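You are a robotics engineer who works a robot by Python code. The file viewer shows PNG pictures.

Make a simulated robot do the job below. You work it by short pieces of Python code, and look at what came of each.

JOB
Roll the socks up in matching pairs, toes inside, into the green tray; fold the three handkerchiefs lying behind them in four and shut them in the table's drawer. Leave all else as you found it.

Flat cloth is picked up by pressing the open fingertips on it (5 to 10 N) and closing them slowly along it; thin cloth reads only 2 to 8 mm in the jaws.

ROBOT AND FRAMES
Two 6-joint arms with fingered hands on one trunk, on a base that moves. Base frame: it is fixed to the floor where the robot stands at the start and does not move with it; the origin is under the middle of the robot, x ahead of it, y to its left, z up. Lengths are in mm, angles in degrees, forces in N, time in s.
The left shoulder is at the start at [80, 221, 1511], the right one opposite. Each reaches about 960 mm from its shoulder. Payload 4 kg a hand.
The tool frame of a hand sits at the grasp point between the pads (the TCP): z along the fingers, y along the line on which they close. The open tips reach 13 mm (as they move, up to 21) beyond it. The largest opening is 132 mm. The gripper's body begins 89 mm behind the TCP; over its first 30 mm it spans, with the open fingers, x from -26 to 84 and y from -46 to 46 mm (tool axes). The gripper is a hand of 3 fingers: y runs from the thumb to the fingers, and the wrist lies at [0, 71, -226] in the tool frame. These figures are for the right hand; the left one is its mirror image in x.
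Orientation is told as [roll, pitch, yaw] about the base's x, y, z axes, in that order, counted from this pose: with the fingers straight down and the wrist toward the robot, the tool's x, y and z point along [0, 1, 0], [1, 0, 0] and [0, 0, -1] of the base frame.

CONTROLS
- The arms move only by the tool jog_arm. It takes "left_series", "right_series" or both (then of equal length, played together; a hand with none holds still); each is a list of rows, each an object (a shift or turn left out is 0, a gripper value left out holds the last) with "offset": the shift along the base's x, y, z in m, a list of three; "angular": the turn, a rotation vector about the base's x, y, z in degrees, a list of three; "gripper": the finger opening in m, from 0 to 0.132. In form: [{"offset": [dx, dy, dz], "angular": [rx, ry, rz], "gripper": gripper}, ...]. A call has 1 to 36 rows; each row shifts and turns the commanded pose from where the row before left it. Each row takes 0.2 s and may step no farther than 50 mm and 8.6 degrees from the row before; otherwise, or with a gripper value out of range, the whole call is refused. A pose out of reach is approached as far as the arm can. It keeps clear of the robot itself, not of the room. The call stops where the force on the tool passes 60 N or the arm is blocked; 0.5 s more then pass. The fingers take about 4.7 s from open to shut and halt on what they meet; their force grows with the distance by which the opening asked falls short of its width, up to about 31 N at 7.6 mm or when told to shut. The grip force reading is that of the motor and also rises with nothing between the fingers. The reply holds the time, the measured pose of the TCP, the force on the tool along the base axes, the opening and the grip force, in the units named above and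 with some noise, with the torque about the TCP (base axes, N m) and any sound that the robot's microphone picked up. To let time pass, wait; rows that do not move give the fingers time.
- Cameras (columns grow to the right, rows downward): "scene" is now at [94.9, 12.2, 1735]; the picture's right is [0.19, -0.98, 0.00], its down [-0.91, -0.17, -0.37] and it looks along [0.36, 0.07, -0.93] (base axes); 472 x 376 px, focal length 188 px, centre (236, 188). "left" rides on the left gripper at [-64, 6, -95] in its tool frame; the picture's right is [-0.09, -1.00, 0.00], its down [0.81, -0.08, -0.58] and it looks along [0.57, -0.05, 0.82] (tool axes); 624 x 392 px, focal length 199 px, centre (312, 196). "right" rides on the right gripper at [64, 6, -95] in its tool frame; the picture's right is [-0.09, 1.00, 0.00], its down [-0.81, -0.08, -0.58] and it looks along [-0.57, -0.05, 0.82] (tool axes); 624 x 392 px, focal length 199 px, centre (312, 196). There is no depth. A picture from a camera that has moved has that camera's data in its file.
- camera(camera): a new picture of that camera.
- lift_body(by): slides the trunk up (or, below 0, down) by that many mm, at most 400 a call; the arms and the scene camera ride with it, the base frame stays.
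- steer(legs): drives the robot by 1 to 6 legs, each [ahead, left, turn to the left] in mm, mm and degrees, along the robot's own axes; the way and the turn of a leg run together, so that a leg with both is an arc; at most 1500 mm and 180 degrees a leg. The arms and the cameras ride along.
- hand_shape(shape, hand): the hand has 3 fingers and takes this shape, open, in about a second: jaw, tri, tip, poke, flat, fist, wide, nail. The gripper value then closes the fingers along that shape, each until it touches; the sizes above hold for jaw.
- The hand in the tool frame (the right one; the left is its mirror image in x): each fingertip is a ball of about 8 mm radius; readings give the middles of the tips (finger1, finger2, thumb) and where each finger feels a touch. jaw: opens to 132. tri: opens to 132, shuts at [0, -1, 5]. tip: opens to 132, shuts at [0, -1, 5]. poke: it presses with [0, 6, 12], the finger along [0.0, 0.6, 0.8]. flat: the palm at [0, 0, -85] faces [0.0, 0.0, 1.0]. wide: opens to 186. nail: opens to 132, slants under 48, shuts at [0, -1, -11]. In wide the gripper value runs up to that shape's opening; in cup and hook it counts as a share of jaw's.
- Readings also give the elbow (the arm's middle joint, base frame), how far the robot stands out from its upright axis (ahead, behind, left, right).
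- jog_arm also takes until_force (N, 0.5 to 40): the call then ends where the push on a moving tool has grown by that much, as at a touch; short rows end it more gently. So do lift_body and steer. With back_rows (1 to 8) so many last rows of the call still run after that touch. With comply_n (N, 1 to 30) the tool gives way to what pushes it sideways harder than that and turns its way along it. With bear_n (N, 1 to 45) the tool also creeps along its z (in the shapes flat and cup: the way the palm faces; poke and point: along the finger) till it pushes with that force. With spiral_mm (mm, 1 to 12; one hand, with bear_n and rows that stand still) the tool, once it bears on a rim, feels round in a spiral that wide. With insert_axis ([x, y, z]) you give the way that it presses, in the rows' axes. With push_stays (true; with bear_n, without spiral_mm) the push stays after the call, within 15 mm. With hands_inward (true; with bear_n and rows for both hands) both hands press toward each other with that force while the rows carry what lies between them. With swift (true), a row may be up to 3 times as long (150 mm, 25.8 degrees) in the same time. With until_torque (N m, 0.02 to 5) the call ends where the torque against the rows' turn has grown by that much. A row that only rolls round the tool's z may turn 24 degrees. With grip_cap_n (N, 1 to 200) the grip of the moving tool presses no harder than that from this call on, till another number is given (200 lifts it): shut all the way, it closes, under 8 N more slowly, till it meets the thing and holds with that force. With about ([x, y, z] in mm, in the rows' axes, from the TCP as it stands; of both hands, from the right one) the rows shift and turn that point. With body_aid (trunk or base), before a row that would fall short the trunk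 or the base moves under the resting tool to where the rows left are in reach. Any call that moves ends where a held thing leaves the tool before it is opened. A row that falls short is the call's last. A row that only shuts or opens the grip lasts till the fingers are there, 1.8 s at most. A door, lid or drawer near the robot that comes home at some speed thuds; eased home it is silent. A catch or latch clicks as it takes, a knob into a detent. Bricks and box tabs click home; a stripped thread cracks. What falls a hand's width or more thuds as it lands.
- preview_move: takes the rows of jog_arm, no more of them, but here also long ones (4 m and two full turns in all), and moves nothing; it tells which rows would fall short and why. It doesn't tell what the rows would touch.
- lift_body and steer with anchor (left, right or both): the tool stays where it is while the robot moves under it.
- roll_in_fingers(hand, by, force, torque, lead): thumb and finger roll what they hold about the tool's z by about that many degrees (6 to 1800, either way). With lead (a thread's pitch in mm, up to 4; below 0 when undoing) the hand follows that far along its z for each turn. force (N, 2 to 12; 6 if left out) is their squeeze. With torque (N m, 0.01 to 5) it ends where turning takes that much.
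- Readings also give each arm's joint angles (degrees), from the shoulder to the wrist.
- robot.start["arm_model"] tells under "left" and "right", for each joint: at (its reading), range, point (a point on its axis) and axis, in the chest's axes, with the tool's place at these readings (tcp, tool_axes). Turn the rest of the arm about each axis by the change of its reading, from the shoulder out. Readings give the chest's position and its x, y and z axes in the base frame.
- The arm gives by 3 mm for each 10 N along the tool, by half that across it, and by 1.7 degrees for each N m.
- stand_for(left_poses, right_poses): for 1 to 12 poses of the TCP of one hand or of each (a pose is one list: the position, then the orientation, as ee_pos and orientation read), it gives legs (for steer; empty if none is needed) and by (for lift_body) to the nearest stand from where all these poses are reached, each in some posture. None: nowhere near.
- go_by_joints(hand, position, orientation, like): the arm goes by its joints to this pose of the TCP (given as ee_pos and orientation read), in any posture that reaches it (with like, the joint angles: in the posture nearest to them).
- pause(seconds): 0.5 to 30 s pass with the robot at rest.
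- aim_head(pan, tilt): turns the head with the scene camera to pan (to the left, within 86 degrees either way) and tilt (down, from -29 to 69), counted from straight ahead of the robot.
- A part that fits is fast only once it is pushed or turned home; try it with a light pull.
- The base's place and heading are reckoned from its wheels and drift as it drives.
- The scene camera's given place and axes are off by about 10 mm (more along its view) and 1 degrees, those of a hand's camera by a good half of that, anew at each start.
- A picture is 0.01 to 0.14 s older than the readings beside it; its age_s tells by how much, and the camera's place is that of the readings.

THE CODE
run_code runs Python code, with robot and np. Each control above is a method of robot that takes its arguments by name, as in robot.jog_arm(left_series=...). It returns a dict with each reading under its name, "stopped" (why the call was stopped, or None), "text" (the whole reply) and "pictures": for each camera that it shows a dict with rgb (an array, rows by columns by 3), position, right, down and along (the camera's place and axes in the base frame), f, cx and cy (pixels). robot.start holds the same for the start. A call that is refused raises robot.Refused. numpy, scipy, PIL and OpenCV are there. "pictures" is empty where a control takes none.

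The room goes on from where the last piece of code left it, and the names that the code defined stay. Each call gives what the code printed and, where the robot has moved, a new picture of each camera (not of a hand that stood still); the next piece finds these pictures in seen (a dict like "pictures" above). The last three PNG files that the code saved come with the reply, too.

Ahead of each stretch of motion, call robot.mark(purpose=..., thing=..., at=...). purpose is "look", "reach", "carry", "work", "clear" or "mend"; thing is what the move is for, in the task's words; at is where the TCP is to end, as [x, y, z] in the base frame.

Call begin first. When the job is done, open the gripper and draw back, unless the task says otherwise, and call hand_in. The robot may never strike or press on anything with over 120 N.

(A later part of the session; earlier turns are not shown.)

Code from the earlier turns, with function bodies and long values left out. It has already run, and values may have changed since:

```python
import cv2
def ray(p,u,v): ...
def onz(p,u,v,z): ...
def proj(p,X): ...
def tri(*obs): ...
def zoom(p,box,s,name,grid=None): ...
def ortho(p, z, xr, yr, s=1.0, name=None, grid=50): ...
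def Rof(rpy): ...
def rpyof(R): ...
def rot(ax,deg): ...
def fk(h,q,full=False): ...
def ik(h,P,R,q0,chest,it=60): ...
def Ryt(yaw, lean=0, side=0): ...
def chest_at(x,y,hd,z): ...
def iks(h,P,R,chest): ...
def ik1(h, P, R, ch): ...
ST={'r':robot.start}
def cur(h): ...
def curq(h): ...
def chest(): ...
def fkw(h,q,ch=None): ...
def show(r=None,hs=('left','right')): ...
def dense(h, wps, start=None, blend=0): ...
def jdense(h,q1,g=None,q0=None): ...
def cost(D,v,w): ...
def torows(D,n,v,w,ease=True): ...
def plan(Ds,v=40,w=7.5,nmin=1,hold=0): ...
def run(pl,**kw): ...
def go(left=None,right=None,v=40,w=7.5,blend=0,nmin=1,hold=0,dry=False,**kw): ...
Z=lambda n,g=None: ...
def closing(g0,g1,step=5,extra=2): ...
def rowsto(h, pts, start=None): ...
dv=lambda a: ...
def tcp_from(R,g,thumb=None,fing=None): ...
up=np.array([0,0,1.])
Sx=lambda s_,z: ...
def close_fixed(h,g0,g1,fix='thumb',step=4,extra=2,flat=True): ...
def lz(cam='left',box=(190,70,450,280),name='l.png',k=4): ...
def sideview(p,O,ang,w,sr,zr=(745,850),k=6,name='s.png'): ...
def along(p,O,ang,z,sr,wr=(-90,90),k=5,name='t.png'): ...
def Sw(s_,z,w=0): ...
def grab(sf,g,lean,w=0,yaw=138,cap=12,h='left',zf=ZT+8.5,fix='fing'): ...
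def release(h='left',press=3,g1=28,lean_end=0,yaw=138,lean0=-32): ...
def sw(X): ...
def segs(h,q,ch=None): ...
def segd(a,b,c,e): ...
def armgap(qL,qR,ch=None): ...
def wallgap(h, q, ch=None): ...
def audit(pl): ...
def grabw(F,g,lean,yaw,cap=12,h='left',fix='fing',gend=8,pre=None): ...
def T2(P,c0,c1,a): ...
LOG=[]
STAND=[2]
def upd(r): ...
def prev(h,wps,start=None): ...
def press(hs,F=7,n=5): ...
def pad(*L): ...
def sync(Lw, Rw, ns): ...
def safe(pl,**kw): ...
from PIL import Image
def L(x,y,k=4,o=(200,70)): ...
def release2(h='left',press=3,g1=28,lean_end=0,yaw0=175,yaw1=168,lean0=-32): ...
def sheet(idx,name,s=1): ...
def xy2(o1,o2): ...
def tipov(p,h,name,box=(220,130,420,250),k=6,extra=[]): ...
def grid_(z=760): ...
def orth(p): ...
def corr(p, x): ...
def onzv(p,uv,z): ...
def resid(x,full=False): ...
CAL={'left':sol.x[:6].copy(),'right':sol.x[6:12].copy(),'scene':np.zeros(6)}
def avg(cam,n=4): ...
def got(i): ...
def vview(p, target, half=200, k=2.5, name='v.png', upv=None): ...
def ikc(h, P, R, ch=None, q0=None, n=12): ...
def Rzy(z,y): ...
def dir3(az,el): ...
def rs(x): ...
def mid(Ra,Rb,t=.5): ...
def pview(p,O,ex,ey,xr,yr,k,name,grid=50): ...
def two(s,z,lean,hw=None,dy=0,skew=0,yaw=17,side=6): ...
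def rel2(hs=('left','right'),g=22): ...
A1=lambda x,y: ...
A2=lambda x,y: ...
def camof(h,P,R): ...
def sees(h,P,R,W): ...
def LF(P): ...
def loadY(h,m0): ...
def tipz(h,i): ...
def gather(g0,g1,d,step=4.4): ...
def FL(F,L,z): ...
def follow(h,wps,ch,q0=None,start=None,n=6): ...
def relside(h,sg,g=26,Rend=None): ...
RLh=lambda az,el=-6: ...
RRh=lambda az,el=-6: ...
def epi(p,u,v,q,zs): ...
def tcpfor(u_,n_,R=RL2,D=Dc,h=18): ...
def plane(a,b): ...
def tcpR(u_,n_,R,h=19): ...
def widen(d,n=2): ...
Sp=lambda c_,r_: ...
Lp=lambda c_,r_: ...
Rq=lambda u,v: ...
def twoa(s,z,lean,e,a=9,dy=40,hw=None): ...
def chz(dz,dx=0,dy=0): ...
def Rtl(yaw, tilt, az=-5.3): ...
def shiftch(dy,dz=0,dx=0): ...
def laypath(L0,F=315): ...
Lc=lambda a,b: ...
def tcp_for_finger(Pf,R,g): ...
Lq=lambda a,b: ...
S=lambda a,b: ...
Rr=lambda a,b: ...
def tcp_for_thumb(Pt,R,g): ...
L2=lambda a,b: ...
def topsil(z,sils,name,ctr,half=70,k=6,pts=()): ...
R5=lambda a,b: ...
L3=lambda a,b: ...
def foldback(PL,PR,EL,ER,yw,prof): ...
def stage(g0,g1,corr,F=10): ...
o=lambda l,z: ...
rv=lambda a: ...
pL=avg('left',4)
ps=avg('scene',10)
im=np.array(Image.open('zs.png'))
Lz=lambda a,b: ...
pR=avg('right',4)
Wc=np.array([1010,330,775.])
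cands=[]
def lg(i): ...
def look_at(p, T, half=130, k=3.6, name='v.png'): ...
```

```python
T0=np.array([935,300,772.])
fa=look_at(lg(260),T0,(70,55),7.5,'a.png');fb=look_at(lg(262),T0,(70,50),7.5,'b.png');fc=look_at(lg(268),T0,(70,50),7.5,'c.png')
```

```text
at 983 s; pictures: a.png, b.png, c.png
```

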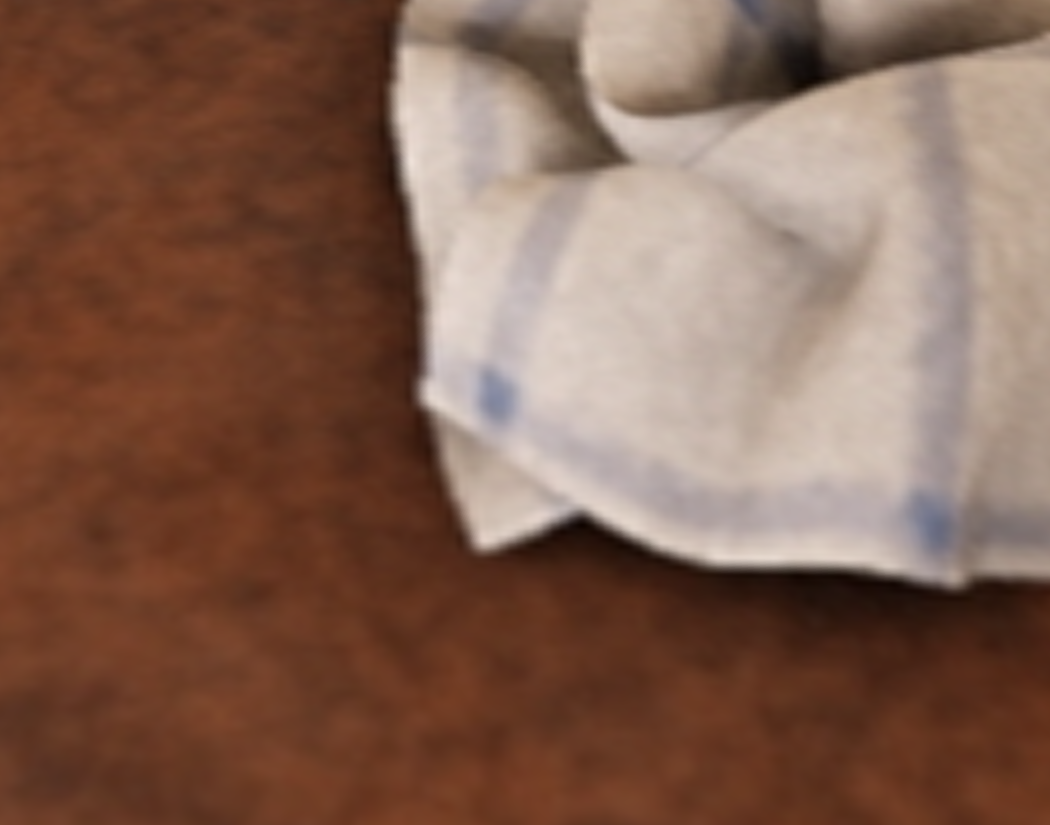

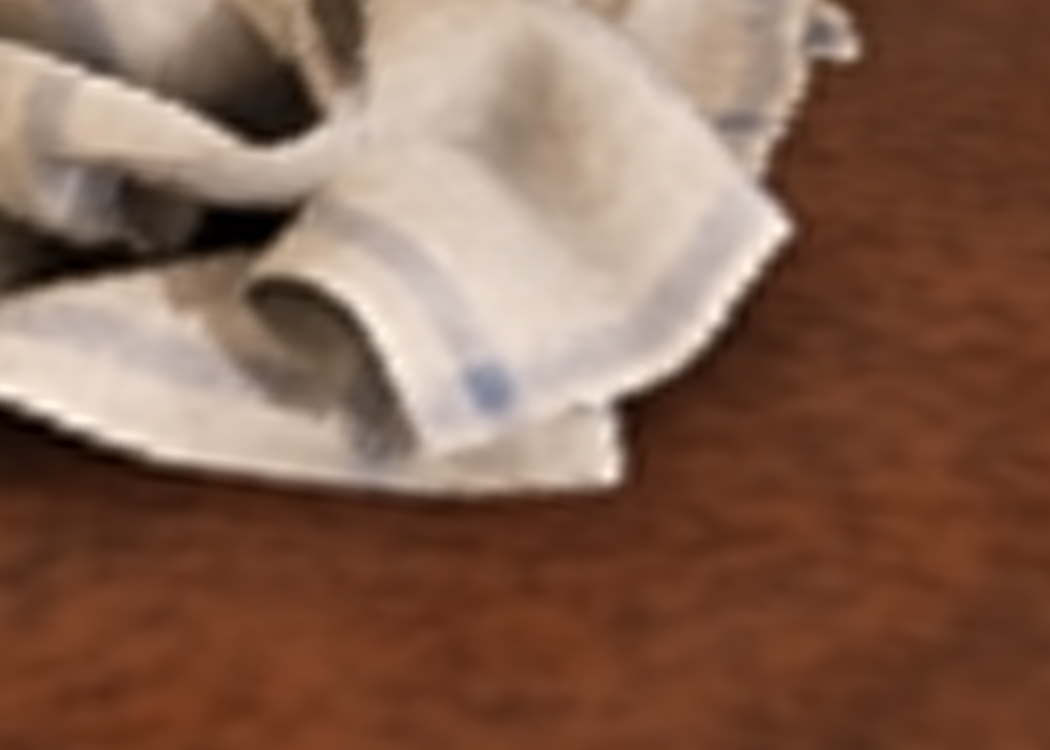

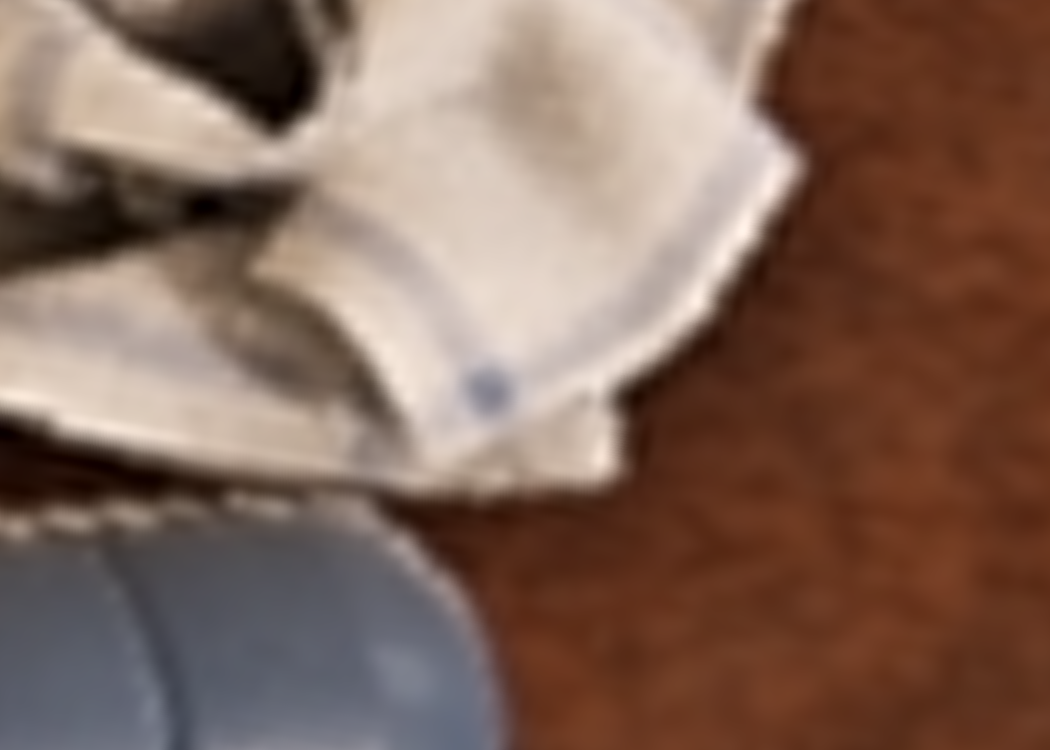

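```python
for nme,obs in [('top tip',(fa(420,400),fb(422,455),fc(425,460))),('dot',(fa(497,397),fb(488,387),fc(488,390))),('low tip',(fa(480,552),fb(622,485),fc(620,480))),
   ('edge kink',(fa(965,588),fb(793,230),fc(805,165))),('edge mid',(fa(710,566),fb(690,355),fc(715,310))),('arch stripe',(fa(570,180),fb(345,222),fc(345,215))),('arch edge',(fa(480,195),fb(290,278),fc(290,290)))]:
    X,er=tri(*obs);print(nme,X.round(1),np.round(er,1))
```

```text
top tip [925.1 314.2 766.2] [1.4 0.6 0.9]
dot [932.9 305.1 771.5] [0.4 0.2 0.2]
low tip [925.  288.3 760.3] [0.2 0.2 0.3]
edge kink [977.7 254.7 768.9] [0.7 0.2 0.9]
edge mid [951.6 273.  764.3] [0.4 1.8 1.8]
arch stripe [948.9 322.6 790.2] [0.7 0.9 0.5]
arch edge [938.9 330.2 786.3] [0.9 0.4 0.7]
at 983 s; pictures: none, as the robot has not moved
```

```python
print({k:v for k,v in ST['r'].items() if 'stand' in k or 'base' in k or 'robot' in k or 'reach' in k})
c0=chest()[0]
def ch_at(x,y,z): return (np.array([x,y,z],float),chest()[1])
def Rthumb(az,el,roll=0):
    z=dir3(az,el);y=dv(az-90);R=Rzy(z,y);return rot(z,roll)@R
for az,el,roll in [(-15,-40,0),(-10,-35,-10),(0,-35,-10),(-15,-50,-10)]:
    R=Rthumb(az,el,roll);link=(R[:,2]+R[:,1])/2**.5
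    P=tcp_for_thumb([947,320,774],R,30)
    print((az,el,roll),'link az %.0f el %.0f'%(np.degrees(np.arctan2(link[1],link[0])),np.degrees(np.arcsin(link[2]))),'TCP',P.round(),'fing',[(P+R@np.array([s,23,5])).round().tolist() for s in (12,-12)],'knuckle',(P+R@np.array([0,-48,-40])).round())
    for cx,cy,cz in [(150,210,1311),(150,250,1311),(150,250,1371),(100,250,1311)]:
        q,ok,m=ik('right',P,R,np.array([-25,45,0,50,30,-50,60.]),ch_at(cx,cy,cz));print('    ',(cx,cy,cz),q.round(),ok,round(m))
```

```text
{'robot x, y, heading': [-43.6, -7.5, -6.0], 'stands out': [700.0, 290.0, 330.0, 380.0], 'left hand out of reach, approached as far as the arm can': 'row 12 (row 12: joint 5 at its end (1 is at the shoulder); short by 12.0 mm and 1.0 degrees)', 'right hand out of reach, approached as far as the arm can': 'row 1'}
(-15, -40, 0) link az -68 el -27 TCP [938. 298. 777.] fing [[943.0, 272.0, 783.0], [928.0, 276.0, 764.0]] knuckle [921. 352. 802.]
     (150, 210, 1311) [-34.  52.   0.  12.  53.  -6.  63.] False 10
     (150, 250, 1311) [-31.  48.   0.  19.  44. -10.  71.] True 17
     (150, 250, 1371) [-31.  46.   0.  16.  86.  -7.  29.] False 14
     (100, 250, 1311) [-29.  57.   0.   4.  52.  -5.  61.] False 2
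(-10, -35, -10) link az -57 el -18 TCP [942. 297. 780.] fing [[951.0, 274.0, 790.0], [937.0, 273.0, 770.0]] knuckle [913. 350. 796.]
     (150, 210, 1311) [-33.  50.   0.  15.  51. -13.  51.] False 13
     (150, 250, 1311) [-29.  46.   0.  23.  47. -17.  54.] True 21
     (150, 250, 1371) [-29.  44.   0.  19.  60. -13.  40.] False 17
     (100, 250, 1311) [-28.  58.   0.   2.  50.  -9.  49.] False 0
(0, -35, -10) link az -47 el -18 TCP [946. 296. 780.] fing [[959.0, 276.0, 790.0], [946.0, 272.0, 770.0]] knuckle [909. 344. 796.]
     (150, 210, 1311) [-30.  49.   0.  18.  60. -23.  36.] False 16
     (150, 250, 1311) [-26.  46.   0.  23.  61. -27.  34.] True 21
     (150, 250, 1371) [-26.  44.   0.  18.  66. -21.  28.] False 16
     (100, 250, 1311) [-25.  57.   0.   5.  64. -20.  28.] False 3
(-15, -50, -10) link az -67 el -28 TCP [941. 297. 780.] fing [[951.0, 273.0, 786.0], [932.0, 274.0, 771.0]] knuckle [923. 351. 805.]
     (150, 210, 1311) [-32.  57.   0.  10.  29. -22.  85.] False 8
     (150, 250, 1311) [-29.  54.   0.  16.  33. -26.  79.] False 14
     (150, 250, 1371) [-29.  55.   0.   4.  34. -16.  77.] False 2
     (100, 250, 1311) [-27.  61.   0.   4.  30. -21.  82.] False 2
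at 983 s; pictures: none, as the robot has not moved
```

```python
seenb=set()
for p in LOG:
    if 'chest' in p: seenb.add(tuple((p['chest'][0]/10).round().astype(int)*10))
print(sorted(seenb))
for az,el,roll in [(-10,-35,-10),(-15,-40,-8),(-5,-42,-8)]:
    R=Rthumb(az,el,roll);P=tcp_for_thumb([947,320,774],R,30)
    for cx,cy,cz in [(150,210,1271),(150,210,1231),(150,230,1251),(160,220,1201),(150,180,1201)]:
        q,ok,m=ik('right',P,R,np.array([-25,45,0,50,30,-50,60.]),ch_at(cx,cy,cz));print((az,el,roll),(cx,cy,cz),q.round(),ok,round(m))
print(ST['r']['right_elbow'],ST['r']['left_elbow'])
print(segs('right',np.array([-30,50,0,30,40,-20,60.]),ch_at(150,220,1231)))
```

```text
[(np.int64(-50), np.int64(210), np.int64(1270)), (np.int64(-50), np.int64(210), np.int64(1310)), (np.int64(-50), np.int64(210), np.int64(1370)), (np.int64(-40), np.int64(-10), np.int64(1370)), (np.int64(-40), np.int64(0), np.int64(1370)), (np.int64(-40), np.int64(0), np.int64(1480)), (np.int64(-20), np.int64(200), np.int64(1370)), (np.int64(-20), np.int64(210), np.int64(1370)), (np.int64(-20), np.int64(210), np.int64(1440)), (np.int64(-20), np.int64(210), np.int64(1480)), (np.int64(20), np.int64(210), np.int64(1440)), (np.int64(30), np.int64(210), np.int64(1440)), (np.int64(140), np.int64(-10), np.int64(1330)), (np.int64(140), np.int64(0), np.int64(1280)), (np.int64(140), np.int64(0), np.int64(1310)), (np.int64(140), np.int64(0), np.int64(1330)), (np.int64(150), np.int64(190), np.int64(1310)), (np.int64(150), np.int64(190), np.int64(1440)), (np.int64(160), np.int64(-10), np.int64(1440)), (np.int64(160), np.int64(190), np.int64(1440)), (np.int64(170), np.int64(190), np.int64(1440))]
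(-10, -35, -10) (150, 210, 1271) [-33.  46.   0.  31.  28. -21.  75.] True 29
(-10, -35, -10) (150, 210, 1231) [-33.  42.   0.  45.  20. -31.  85.] True 43
(-10, -35, -10) (150, 230, 1251) [-31.  41.   0.  44.  24. -29.  80.] True 42
(-10, -35, -10) (160, 220, 1201) [-32.  38.   0.  57.  17. -39.  88.] True 55
(-10, -35, -10) (150, 180, 1201) [-35.  45.   0.  45.  15. -33.  91.] True 43
(-15, -40, -8) (150, 210, 1271) [-34.  49.   0.  26.  18. -21.  92.] True 24
(-15, -40, -8) (150, 210, 1231) [-34.  45.   0.  42.  12. -31.  99.] True 40
(-15, -40, -8) (150, 230, 1251) [-32.  43.   0.  41.  16. -30.  95.] True 39
(-15, -40, -8) (160, 220, 1201) [-33.  40.   0.  54.  11. -40. 101.] True 52
(-15, -40, -8) (150, 180, 1201) [-36.  48.   0.  41.   8. -33. 104.] True 39
(-5, -42, -8) (150, 210, 1271) [-30.  48.   0.  29.  38. -30.  69.] True 27
(-5, -42, -8) (150, 210, 1231) [-30.  45.   0.  43.  29. -39.  78.] True 41
(-5, -42, -8) (150, 230, 1251) [-29.  43.   0.  42.  33. -37.  74.] True 40
(-5, -42, -8) (160, 220, 1201) [-30.  41.   0.  55.  26. -46.  84.] True 53
(-5, -42, -8) (150, 180, 1201) [-33.  47.   0.  43.  25. -40.  84.] True 41
[172.0, -288.0, 1035.0] [-1.0, 197.0, 1000.0]
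[(array([ 202.47049578,   -8.45605373, 1231.00996973]), array([ 487.62783415,  117.66901863, 1019.25364472]), 55), (array([ 487.62783415,  117.66901863, 1019.25364472]), array([789.64793656, 251.10043735, 922.70640339]), 48), (array([789.64793656, 251.10043735, 922.70640339]), array([896.04026239, 309.06786092, 861.80207169]), 48), (array([896.04026239, 309.06786092, 861.80207169]), array([970.701825  , 300.05854941, 822.18896687]), 42), (array([939.09673302, 305.07855868, 911.67514539]), array([939.09673302, 305.07855868, 911.67514539]), 22)]
at 983 s; pictures: none, as the robot has not moved
```

```python
Rt=Rthumb(-10,-36,-9)
c0=chest()[0];tgt=np.array([155,198,1246.]);D=tgt-c0;print(D)
chT=ch_at(*tgt)
Pfin=tcp_for_thumb([947,320,774],Rt,30)
qf,ok,m=ik('right',Pfin,Rt,np.array([-33,45,0,40,20,-30,80.]),chT);print(qf.round(),ok,m)
# right travel pose (absolute after the drive)
PRt=np.array([770,120,900.])
Wr=[((cur('right')[0]+PRt-D)/2+[20,0,0],mid(cur('right')[1],Rt,.5)),(PRt-D,Rt)]
print(PRt-D,follow('right',Wr,chest()))
for PLt,RLt in [((600,420,900),Rtl(20,35)),((620,400,900),RLh(-15,-35)),((560,410,880),RLh(-15,-35)),((560,420,880),RLh(-5,-35))]:
    Wl=[(np.array([340,130,860.]),Rtl(62,25)),(np.array(PLt)-D,RLt)]
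    o=follow('left',Wl,chest());ql=np.array(o[-1][0],float)
    print(np.array(PLt)-D,o,'arm',round(armgap(ql,qf,chT)),'wall',round(wallgap('left',ql,chT)),prev('left',Wl)[:90])
```

```text
[ 196.8  207.9 -125.6]
[-34.  43.   0.  40.  20. -27.  85.] True 37.649950297000565
[ 573.2  -87.9 1025.6] [([-4, 14, 0, 104, 44, -81, 86], True, 22), ([-23, 8, 0, 116, 20, -70, 90], True, 31)]
[ 403.2  212.1 1025.6] [([6, -25, 0, 131, 38, -101, 63], True, 14), ([22, 2, 0, 147, 34, -115, 30], False, 0)] arm 134 wall 60 left hand would fall short: row 2 (row 2: joint 5 at its end (1 is at the shoulder); short
[ 423.2  192.1 1025.6] [([6, -25, 0, 131, 38, -101, 63], True, 14), ([33, -17, 0, 140, 65, -105, 52], True, 7)] arm 113 wall 29 left hand would fall short: row 2 (row 2: the arm would meet the robot's body; short by 13
[ 363.2  202.1 1005.6] [([6, -25, 0, 131, 38, -101, 63], True, 14), ([44, -27, 0, 143, 67, -111, 41], True, 4)] arm 155 wall 25 left hand would fall short: row 2 (row 2: the arm would meet the robot's body; short by 12
[ 363.2  212.1 1005.6] [([6, -25, 0, 131, 38, -101, 63], True, 14), ([43, -32, 0, 146, 63, -101, 43], True, 1)] arm 161 wall 45 left hand would fall short: row 2 (row 2: the arm would meet the robot's body; short by 12
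at 986 s; pictures: scene
```

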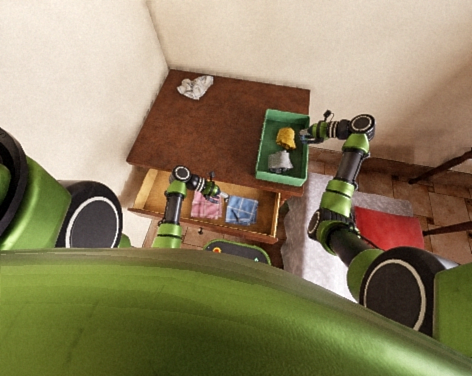

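```python
res=[]
for PLt in [(660,410,880),(700,420,880),(720,440,890),(680,440,860),(620,420,845)]:
  for nm,RLt in [('h-5',RLh(-5,-35)),('h5',RLh(5,-30)),('t70',Rtl(70,35)),('t60',Rtl(60,45))]:
    Wl=[(np.array([345,130,855.]),Rtl(65,25)),(np.array(PLt)-D,RLt)]
    o=follow('left',Wl,chest());ql=np.array(o[-1][0],float)
    if all(x[1] for x in o): res.append((PLt,nm,o[-1],round(armgap(ql,qf,chT)),round(wallgap('left',ql,chT)),Wl))
for r_ in res:
    if r_[3]>70 and r_[4]>70: print(r_[:5],prev('left',r_[5])[:80])
```

```text
((660, 410, 880), 'h5', ([21, -23, 0, 138, 50, -74, 56], True, 9), 102, 80) left hand would fall short: row 2 (row 2: the arm would meet the robot's body; s
((620, 420, 845), 'h5', ([27, -31, 0, 137, 56, -73, 45], True, 10), 137, 75) left hand would fall short: row 2 (row 2: the arm would meet the robot's body; s
at 988 s; pictures: scene
```

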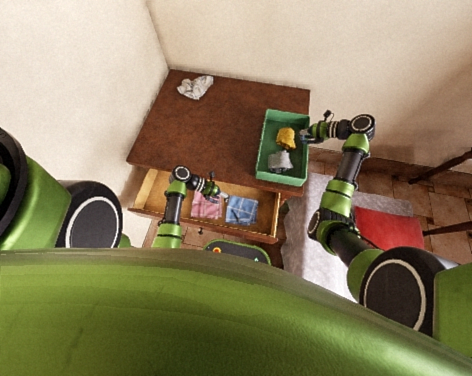

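```python
res=[]
for PLt in [(700,400,860),(740,420,870),(780,440,880),(780,460,880),(720,380,850),(650,370,845)]:
  for nm,RLt in [('h0',RLh(0,-35)),('h10',RLh(10,-30)),('t70',Rtl(70,35)),('t20',Rtl(10,50)),('t0',Ryt(-10,-55,0))]:
    Wl=[(np.array([365,130,855.]),Rtl(65,25)),(np.array(PLt)-D,RLt)]
    o=follow('left',Wl,chest());ql=np.array(o[-1][0],float)
    if all(x[1] for x in o): res.append((PLt,nm,o[-1],round(armgap(ql,qf,chT)),round(wallgap('left',ql,chT)),Wl))
for r_ in res:
    if r_[3]>45 and r_[4]>55: print(r_[:5],prev('left',r_[5])[:80])
```

```text
((700, 400, 860), 'h0', ([19, -14, 0, 131, 50, -80, 59], True, 16), 75, 70) every row is in reach
((700, 400, 860), 'h10', ([13, -19, 0, 132, 42, -63, 64], True, 14), 77, 102) every row is in reach
((700, 400, 860), 't0', ([9, -4, 0, 132, 4, -113, -11], True, 0), 74, 110) every row is in reach
((740, 420, 870), 'h10', ([16, -11, 0, 128, 43, -67, 64], True, 17), 70, 78) every row is in reach
((720, 380, 850), 'h0', ([15, -12, 0, 127, 48, -76, 61], True, 18), 55, 84) every row is in reach
((720, 380, 850), 'h10', ([8, -16, 0, 128, 39, -60, 67], True, 17), 49, 121) every row is in reach
((720, 380, 850), 't0', ([6, -2, 0, 128, 3, -111, -8], True, 2), 53, 124) every row is in reach
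((650, 370, 845), 'h0', ([15, -24, 0, 135, 49, -74, 58], True, 12), 89, 101) every row is in reach
((650, 370, 845), 'h10', ([5, -28, 0, 136, 39, -54, 65], True, 11), 77, 140) every row is in reach
((650, 370, 845), 't70', ([14, -7, 0, 133, 45, -107, 71], True, 8), 72, 87) every row is in reach
((650, 370, 845), 't0', ([3, -14, 0, 138, 2, -109, -6], True, 4), 82, 144) every row is in reach
at 991 s; pictures: scene
```

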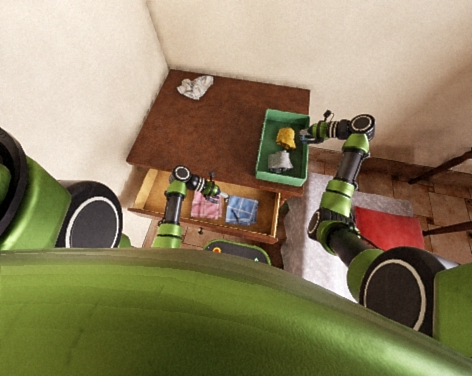

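```python
Wl=[(np.array([365,125,855.]),Rtl(65,25),40),(np.array([680,385,856.])-D,RLh(0,-35),44)]
Wrg=[(Wr[0][0],Wr[0][1],30),(Wr[1][0],Rt,30)]
robot.mark(purpose='reach',thing='white handkerchief (top corner)',at=Pfin.round().tolist())
safe(plan({'left':dense('left',Wl,blend=50),'right':dense('right',Wrg,blend=30)}))
hd=ST['r']['robot x, y, heading'][2]
upd(robot.steer(legs=[[float(D@dv(hd)),float(D@dv(hd+90)),0]]));STAND[0]+=1
print(ST['r']['stopped'],ST['r']['robot x, y, heading'])
upd(robot.lift_body(by=float(D[2])));show();print(chest()[0])
pL=avg('left',3);pR=avg('right',3)
fa=look_at(pL,T0,(80,60),6.5,'a.png');fb=look_at(pR,T0,(80,60),6.5,'b.png')
```

```text
rows 12 min arm gap 174 (row 11), wall gap 311, min z L 761 R 923
None [150.9, 197.6, -6.3]
t 998.7 stopped None
  left [680.1, 379.1, 856.8] [-55.0, -4.3, 86.9] F [3.0, 1.8, 0.5] gap 42.7 gf 0.1 q [17, -18, 0, 134, 49, -78, 60]
  right [768.7, 114.2, 901.3] [53.5, -7.4, -94.9] F [-1.4, 0.9, 1.2] gap 30.6 gf 0.1 q [-23, 8, 0, 117, 20, -70, 90]
   left_touch [None, None, [6.8, -62.9, -42.8]]
   right_touch [None, None, [8.7, -43.0, -37.6]]
[ 153.8  194.5 1246.4]
at 999 s; pictures: scene, right, left, a.png, b.png
```

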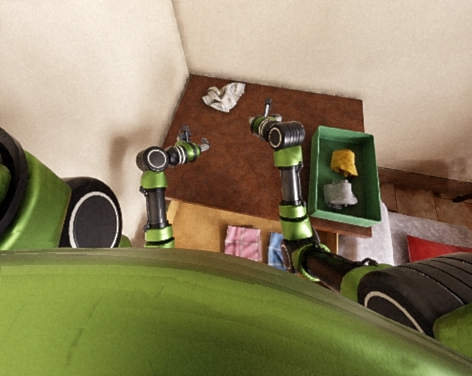

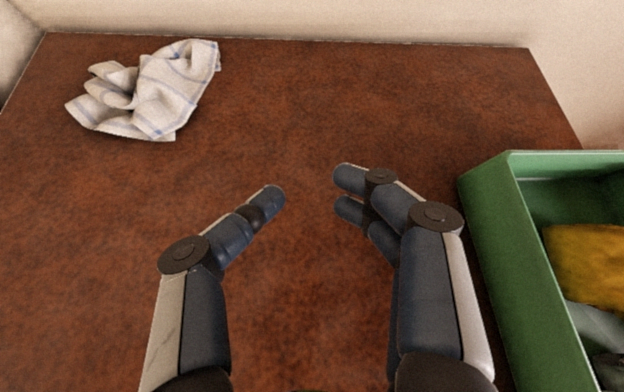

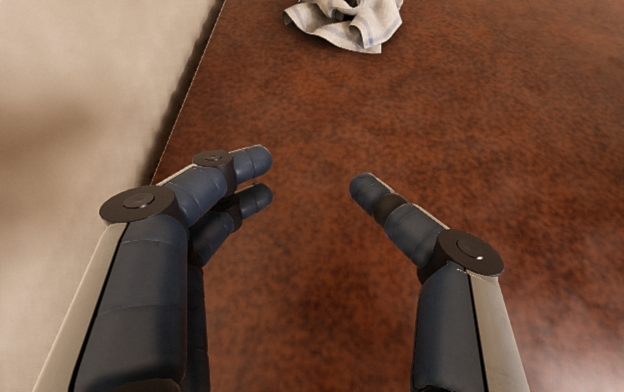

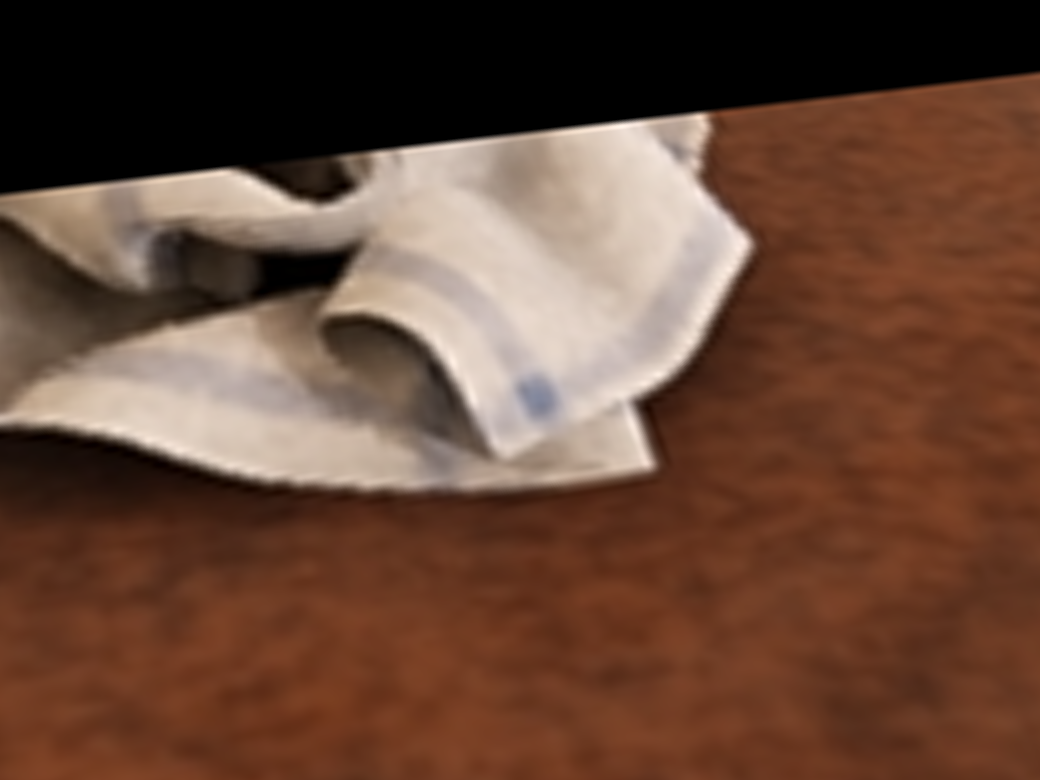

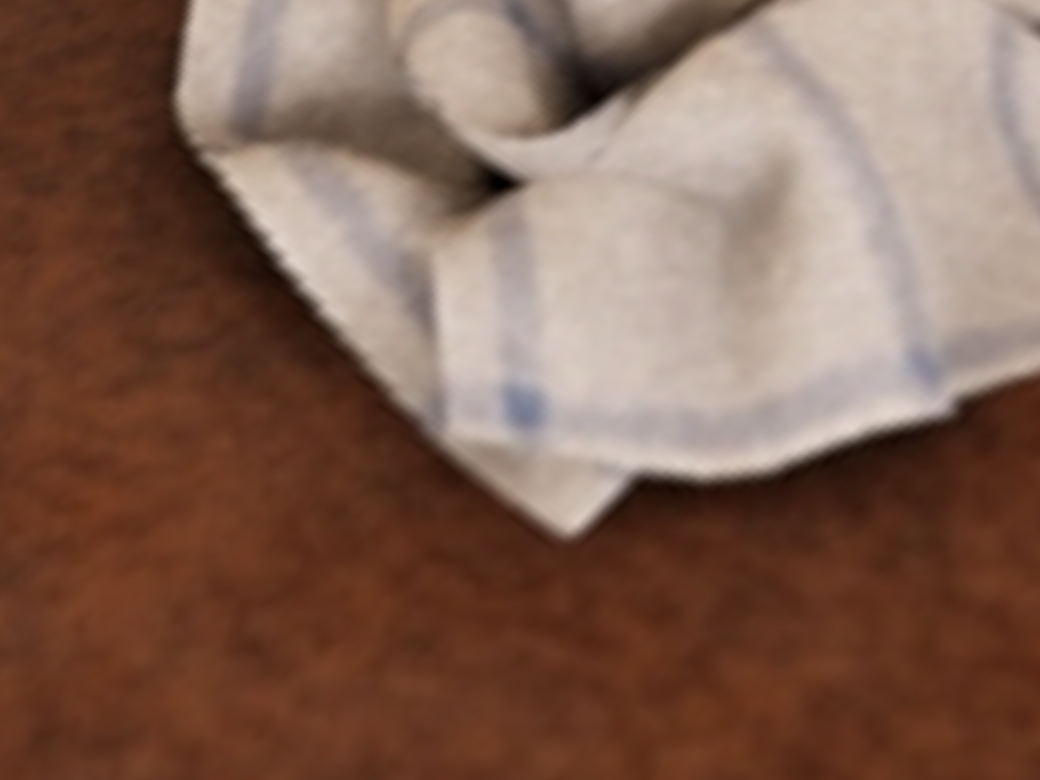

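```python
Q={}
for nme,obs in [('tip',(fa(502,460),fb(445,432))),('dot',(fa(537,397),fb(524,408))),('low tip',(fa(657,467),fb(570,542))),('kink',(fa(752,243),fb(957,408))),
   ('edge apex',(fa(328,318),fb(435,242))),('stripe apex',(fa(368,258),fb(510,205))),('edge top',(fa(410,325),fb(437,300))),('edge mid',(fa(455,385),fb(441,370))),('low edge',(fa(5,425),fb(205,158))),('low x',(fa(440,480),fb(432,425))),('low ridge',(fa(230,315),fb(400,172)))]:
    X,er=tri(*obs);Q[nme]=X;print(nme,X.round(1),np.round(er,1))
for z in (760,765,770): print(z,[onz(*fa(a,b),z).round().tolist() for a,b in [(150,440),(280,485),(400,492),(350,360),(400,400),(380,440)]])
```

```text
tip [924.1 305.8 767.1] [0.1 0.1]
dot [933.2 297.6 771.2] [0.2 0.2]
low tip [924.2 280.7 760.8] [0.6 0.6]
kink [976.5 247.3 770.1] [0.7 0.7]
edge apex [945.6 327.  781.9] [1.1 1.1]
stripe apex [954.6 319.  787.2] [0.4 0.4]
edge top [934.3 316.1 784.3] [2. 2.]
edge mid [929.  310.7 776.3] [1.8 1.8]
low edge [942.2 377.4 774.2] [0.2 0.2]
low x [929.7 313.8 760.6] [0.6 0.6]
low ridge [953.1 341.6 782.1] [0.6 0.6]
760 [[955.0, 355.0, 760.0], [937.0, 338.0, 760.0], [930.0, 320.0, 760.0], [971.0, 320.0, 760.0], [956.0, 314.0, 760.0], [945.0, 320.0, 760.0]]
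765 [[947.0, 356.0, 765.0], [929.0, 339.0, 765.0], [923.0, 322.0, 765.0], [963.0, 321.0, 765.0], [948.0, 316.0, 765.0], [937.0, 322.0, 765.0]]
770 [[939.0, 357.0, 770.0], [922.0, 340.0, 770.0], [915.0, 323.0, 770.0], [954.0, 323.0, 770.0], [940.0, 318.0, 770.0], [930.0, 323.0, 770.0]]
at 999 s; pictures: none, as the robot has not moved
```

```python
Rt=Rthumb(-14,-40,-18);g=32
link=(Rt[:,2]+Rt[:,1])/2**.5;print('link az %.0f el %.0f'%(np.degrees(np.arctan2(link[1],link[0])),np.degrees(np.arcsin(link[2]))))
for pt in ([918,345,778],[934,326,770.5],[946,309,771]):
    P=tcp_for_thumb(pt,Rt,g);print(P.round(),'fing',[(P+Rt@np.array([s,8+g/2,5])).round().tolist() for s in (12,-12)],'knuckle',(P+Rt@np.array([0,-50,-40])).round())
Wr=[(tcp_for_thumb([885,300,850],Rt,g),mid(cur('right')[1],Rt,.8),g),(tcp_for_thumb([912,348,798],Rt,g),Rt,g),(tcp_for_thumb([918,345,781],Rt,g),Rt,g)]
print(follow('right',[w[:2] for w in Wr]+[(tcp_for_thumb([946,309,771],Rt,g),Rt)],chest()))
safe(plan({'right':dense('right',Wr,blend=40)},v=32));show(hs=['right'])
pR2=avg('right',3);pL=avg('left',2)
tipov(pR2,'right','zr.png',(200,90,420,260),5,extra=[Q['tip'],Q['dot'],Q['edge apex']]);fa=look_at(pL,T0,(80,60),6.5,'a.png')
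print([tipz('right',i) for i in range(3)])
```

```text
link az -59 el -17
[914. 321. 786.] fing [[925.0, 299.0, 798.0], [909.0, 295.0, 780.0]] knuckle [886. 377. 800.]
[930. 302. 779.] fing [[941.0, 280.0, 790.0], [925.0, 276.0, 773.0]] knuckle [902. 358. 793.]
[942. 285. 779.] fing [[953.0, 263.0, 791.0], [937.0, 259.0, 773.0]] knuckle [914. 341. 793.]
[([-36, 33, 0, 74, 9, -56, 97], True, 36), ([-38, 43, 0, 48, 8, -42, 97], True, 46), ([-38, 45, 0, 42, 10, -38, 95], True, 40), ([-34, 48, 0, 35, 16, -34, 87], True, 33)]
rows 11 min arm gap 52 (row 10), wall gap 91, min z L 857 R 789
t 1001.6 stopped None
  right [913.4, 321.6, 787.9] [48.6, -13.6, -92.2] F [-1.0, 0.9, 0.4] gap 32.1 gf 0.0 q [-38, 44, 0, 44, 9, -38, 95]
   left_touch [None, None, [6.8, -62.9, -42.8]]
   right_touch [None, None, [8.7, -43.0, -37.6]]
[array([924.9, 298.8, 799.1]), array([908.1, 296.1, 781.6]), array([917.4, 345.9, 780. ])]
at 1002 s; pictures: scene, right, zr.png, a.png
```

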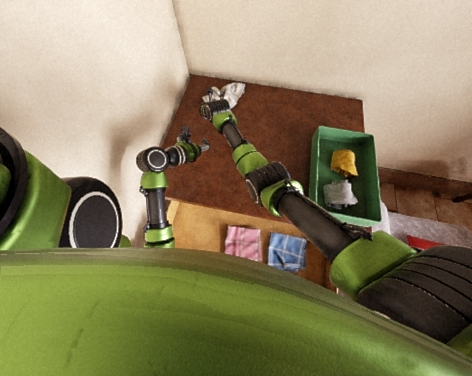

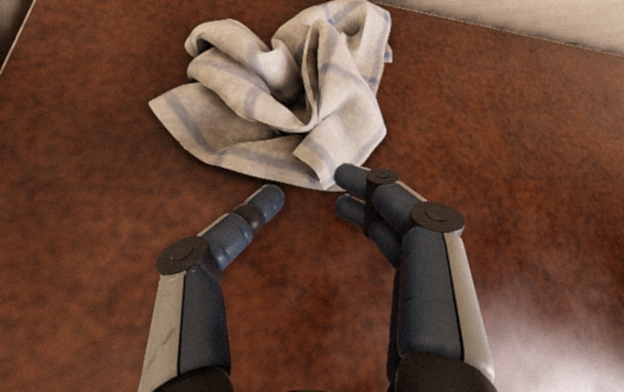

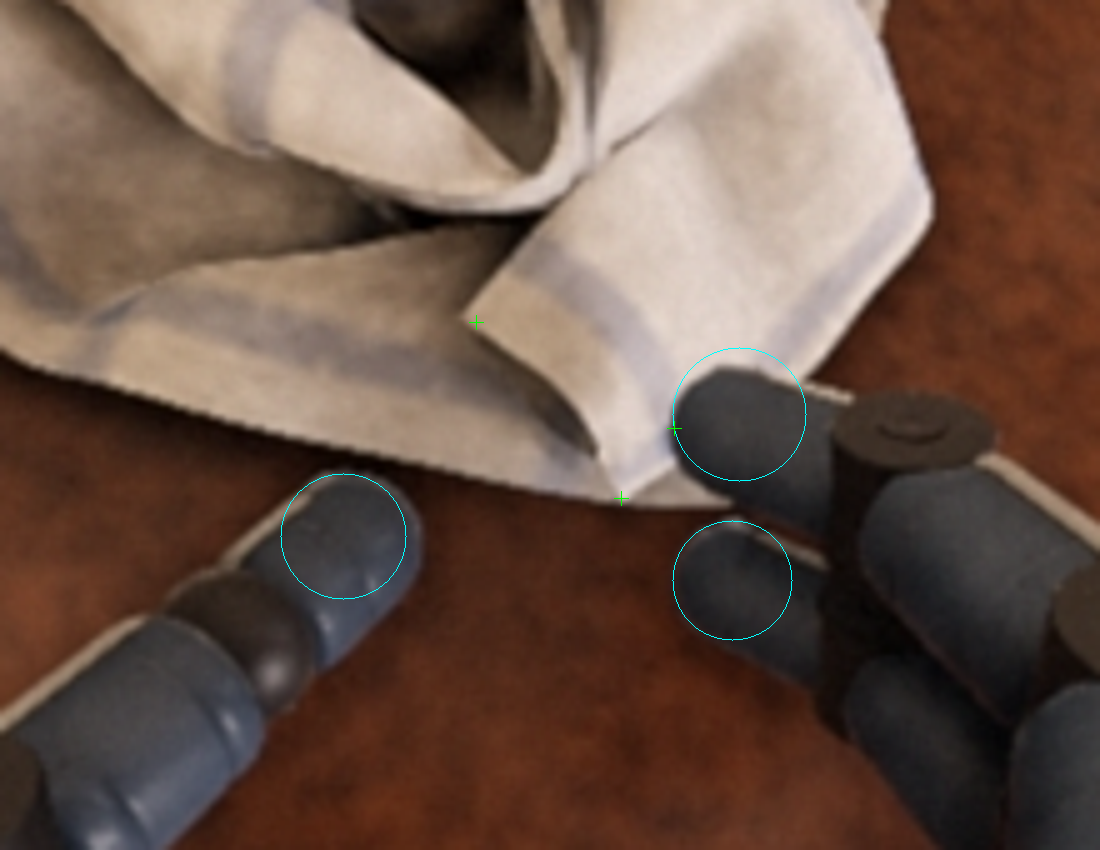

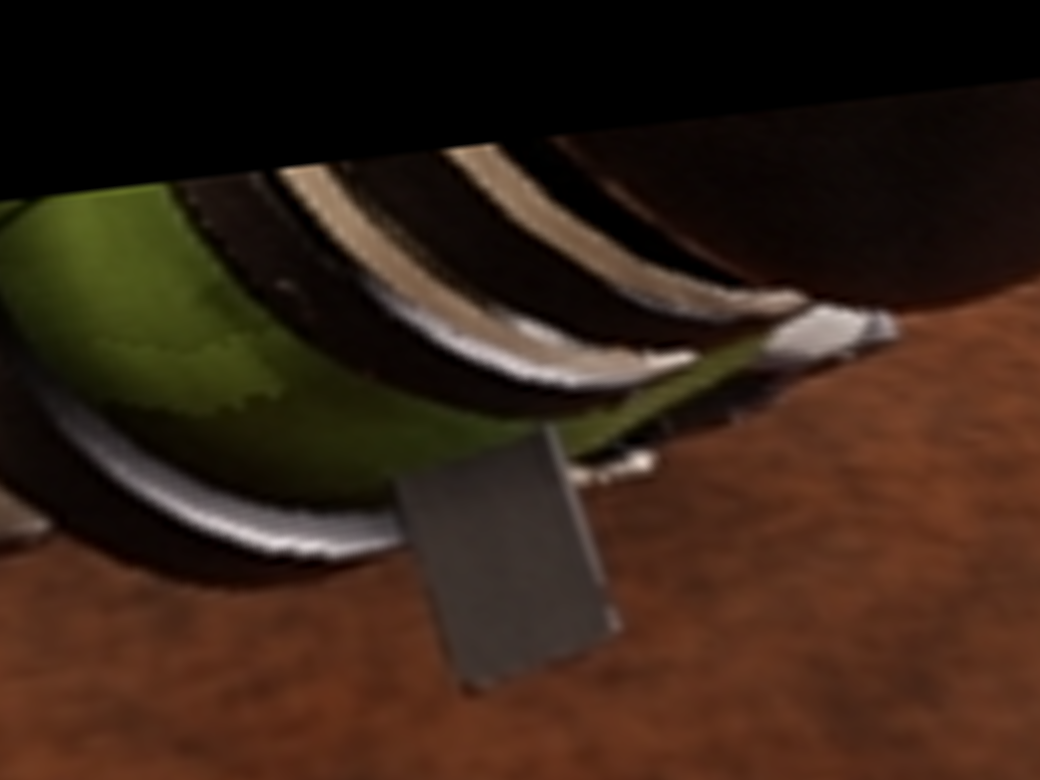

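```python
f0=np.array(ST['r']['right_wrist_force'])
PR,_=cur('right');off=PR-tipz('right',2)
path=[(928,335,777),(933,327,771.3),(939,318,770.8),(944,310,771.3)]
run(sync(None,[(np.array(p)+off,Rt) for p in path],[2,2,2,2]));show(hs=['right'])
pR2=avg('right',3)
tipov(pR2,'right','zr.png',(200,90,420,260),5)
print([tipz('right',i) for i in range(3)])
```

```text
t 1004.6 stopped None
  right [940.7, 285.3, 779.4] [48.6, -13.6, -92.1] F [-1.3, 1.4, 0.3] gap 32.1 gf 0.0 q [-34, 46, 0, 39, 16, -36, 87]
   left_touch [None, None, [6.8, -62.9, -42.8]]
   right_touch [None, None, [8.7, -43.0, -37.6]]
[array([952.3, 262.6, 790.6]), array([935.4, 259.8, 773.1]), array([944.7, 309.6, 771.5])]
at 1005 s; pictures: scene, right, zr.png
```

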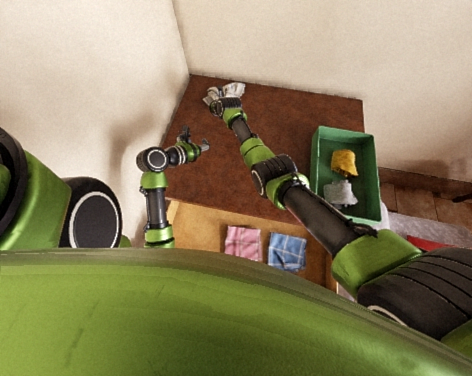

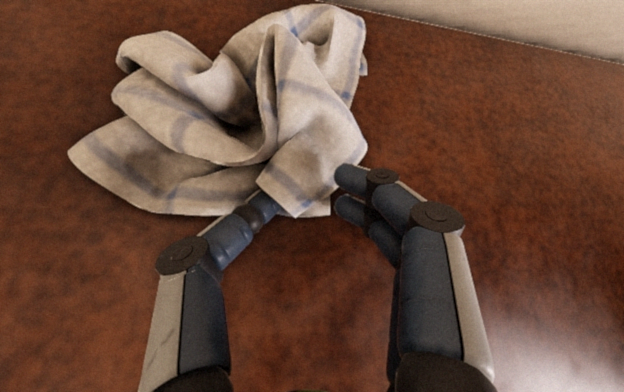

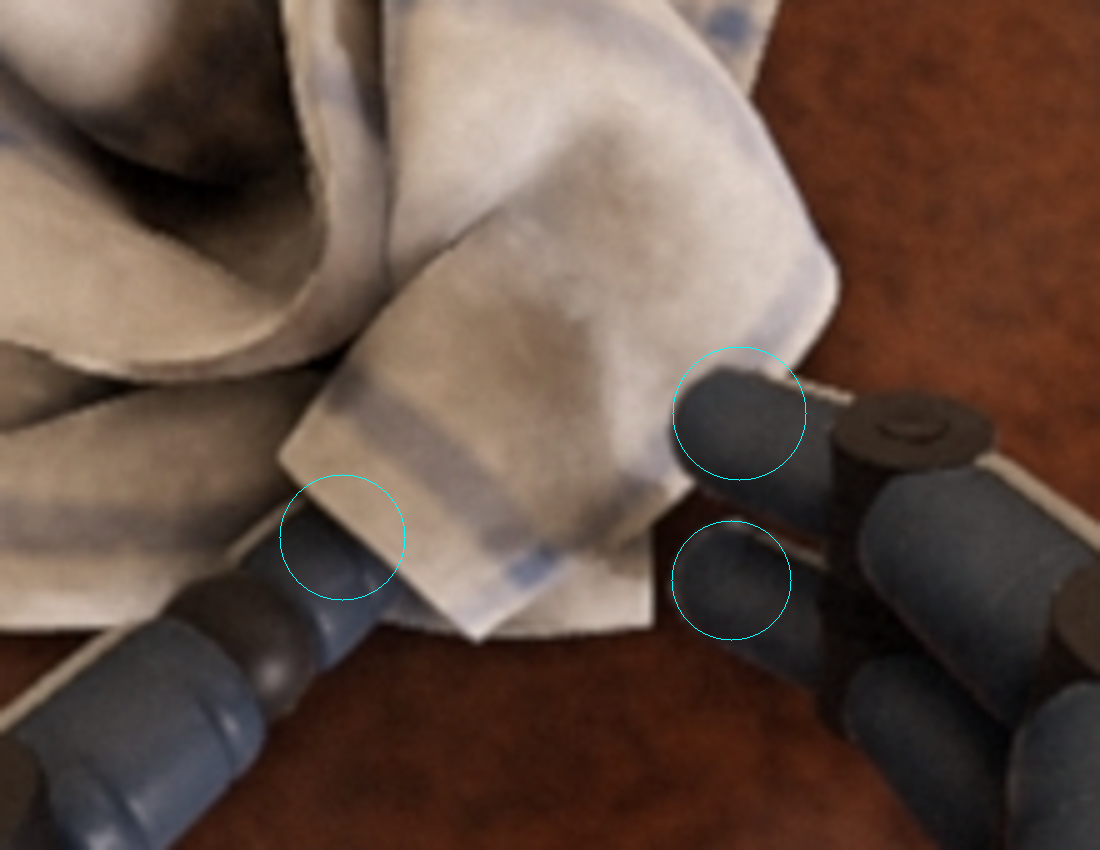

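```python
Pt=tipz('right',2)
R2=Rthumb(-16,-42,-29)
pts_=[]
seq=[(32,.4,(3,-1,0)),(30,.8,(6,-2,.3)),(26,1,(8,-3,.5)),(21,1,(8,-5,1)),(16,1,(7.5,-7,1.5)),(11,1,(7,-9,2.2)),(6,1,(6.5,-10,3)),(0,1,(6,-11,3.5)),(0,1,(6,-11,3.5)),(0,1,(6,-11,3.5)),(0,1,(6,-11,3.5))]
for gg,t,d in seq:
    R=mid(Rt,R2,t);P=tcp_for_thumb(Pt+d,R,gg);pts_.append((P,R,gg))
    print(gg,[(P+R@np.array([s,8+gg/2,5])).round().tolist() for s in (12,-12)],(P+R@np.array([0,-34-gg/2,-40])).round())
print(follow('right',[(pts_[2][0],R2),(pts_[-1][0],R2)],chest()))
upd(robot.jog_arm(right_series=rowsto('right',pts_),grip_cap_n=15));show(hs=['right'])
pR2=avg('right',3)
tipov(pR2,'right','zr.png',(210,100,410,260),5.5)
print([tipz('right',i) for i in range(3)])
```

```text
32 [[957.0, 264.0, 793.0], [941.0, 259.0, 777.0]] [915. 341. 793.]
30 [[962.0, 266.0, 795.0], [945.0, 260.0, 779.0]] [918. 340. 793.]
26 [[965.0, 270.0, 795.0], [948.0, 263.0, 779.0]] [919. 339. 792.]
21 [[964.0, 273.0, 793.0], [948.0, 265.0, 778.0]] [919. 337. 793.]
16 [[964.0, 275.0, 792.0], [947.0, 268.0, 776.0]] [919. 335. 793.]
11 [[963.0, 278.0, 791.0], [946.0, 271.0, 775.0]] [918. 333. 794.]
6 [[962.0, 282.0, 790.0], [945.0, 274.0, 774.0]] [918. 332. 795.]
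0 [[961.0, 286.0, 788.0], [944.0, 279.0, 773.0]] [917. 331. 795.]
0 [[961.0, 286.0, 788.0], [944.0, 279.0, 773.0]] [917. 331. 795.]
0 [[961.0, 286.0, 788.0], [944.0, 279.0, 773.0]] [917. 331. 795.]
0 [[961.0, 286.0, 788.0], [944.0, 279.0, 773.0]] [917. 331. 795.]
[([-33, 61, 0, 12, 18, -33, 78], True, 10), ([-34, 61, 0, 12, 17, -33, 78], True, 10)]
t 1008.1 stopped None
  right [948.6, 290.8, 780.7] [44.1, -21.3, -85.8] F [-0.8, 0.6, 0.5] gap 7.7 gf 14.8 q [-34, 56, 0, 21, 15, -37, 81]
   left_touch [None, None, [6.8, -62.9, -42.8]]
   right_touch [None, None, [8.7, -43.0, -37.6]]
[array([959.4, 286.8, 788.8]), array([942.9, 279.9, 773. ]), array([947.9, 295.2, 779.3])]
at 1008 s; pictures: scene, right, zr.png
```

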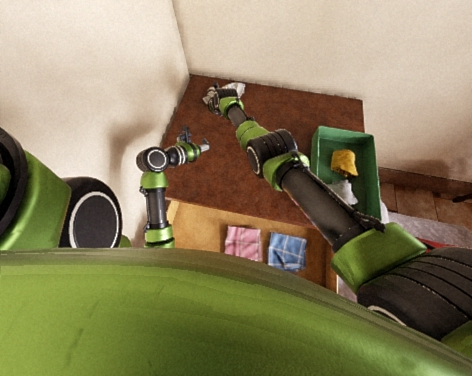

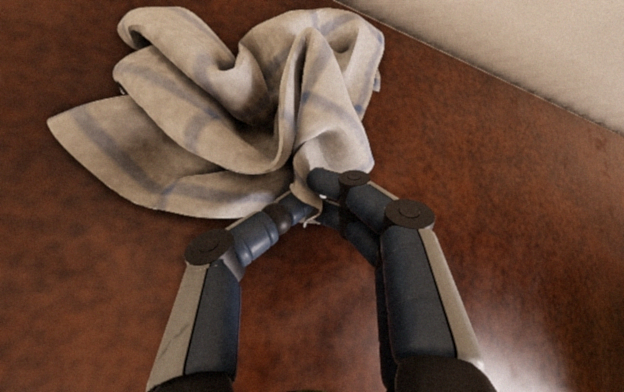

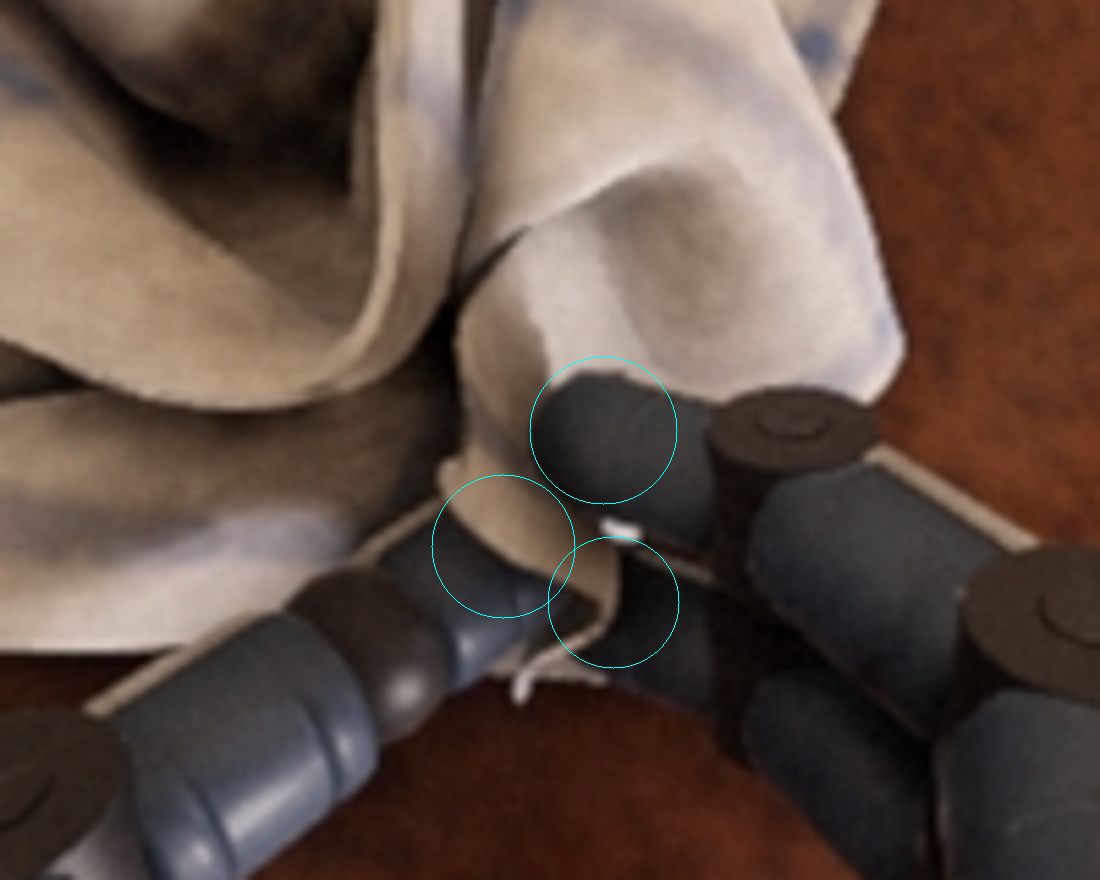

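```python
PR,RR_=cur('right')
robot.mark(purpose='carry',thing='white handkerchief (lift by its corner)',at=[730,115,1180])
Wr=[(PR+[-4,0,22],RR_),(PR+[-22,-18,70],mid(RR_,Rt,.5)),(PR+[-45,-40,120],Rt)]
safe(sync(None,Wr,[3,3,3]));show(hs=['right'])
pR2=avg('right',3);pL=avg('left',3);ps=avg('scene',3)
zoom(pR2,(140,20,420,280),3.8,'zr.png');zoom(pL,(230,0,500,150),4,'zl.png')
```

```text
rows 11 min arm gap 100 (row 2), wall gap 90, min z L 856 R 783
t 1010.9 stopped None
  right [903.4, 249.9, 901.1] [48.8, -14.0, -92.3] F [-1.1, 1.0, -0.4] gap 5.5 gf 15.0 q [-33, 36, 0, 76, 11, -64, 94]
   left_touch [None, None, [6.8, -62.9, -42.8]]
   right_touch [None, None, [8.7, -43.0, -37.6]]
at 1011 s; pictures: scene, right, zr.png, zl.png
```

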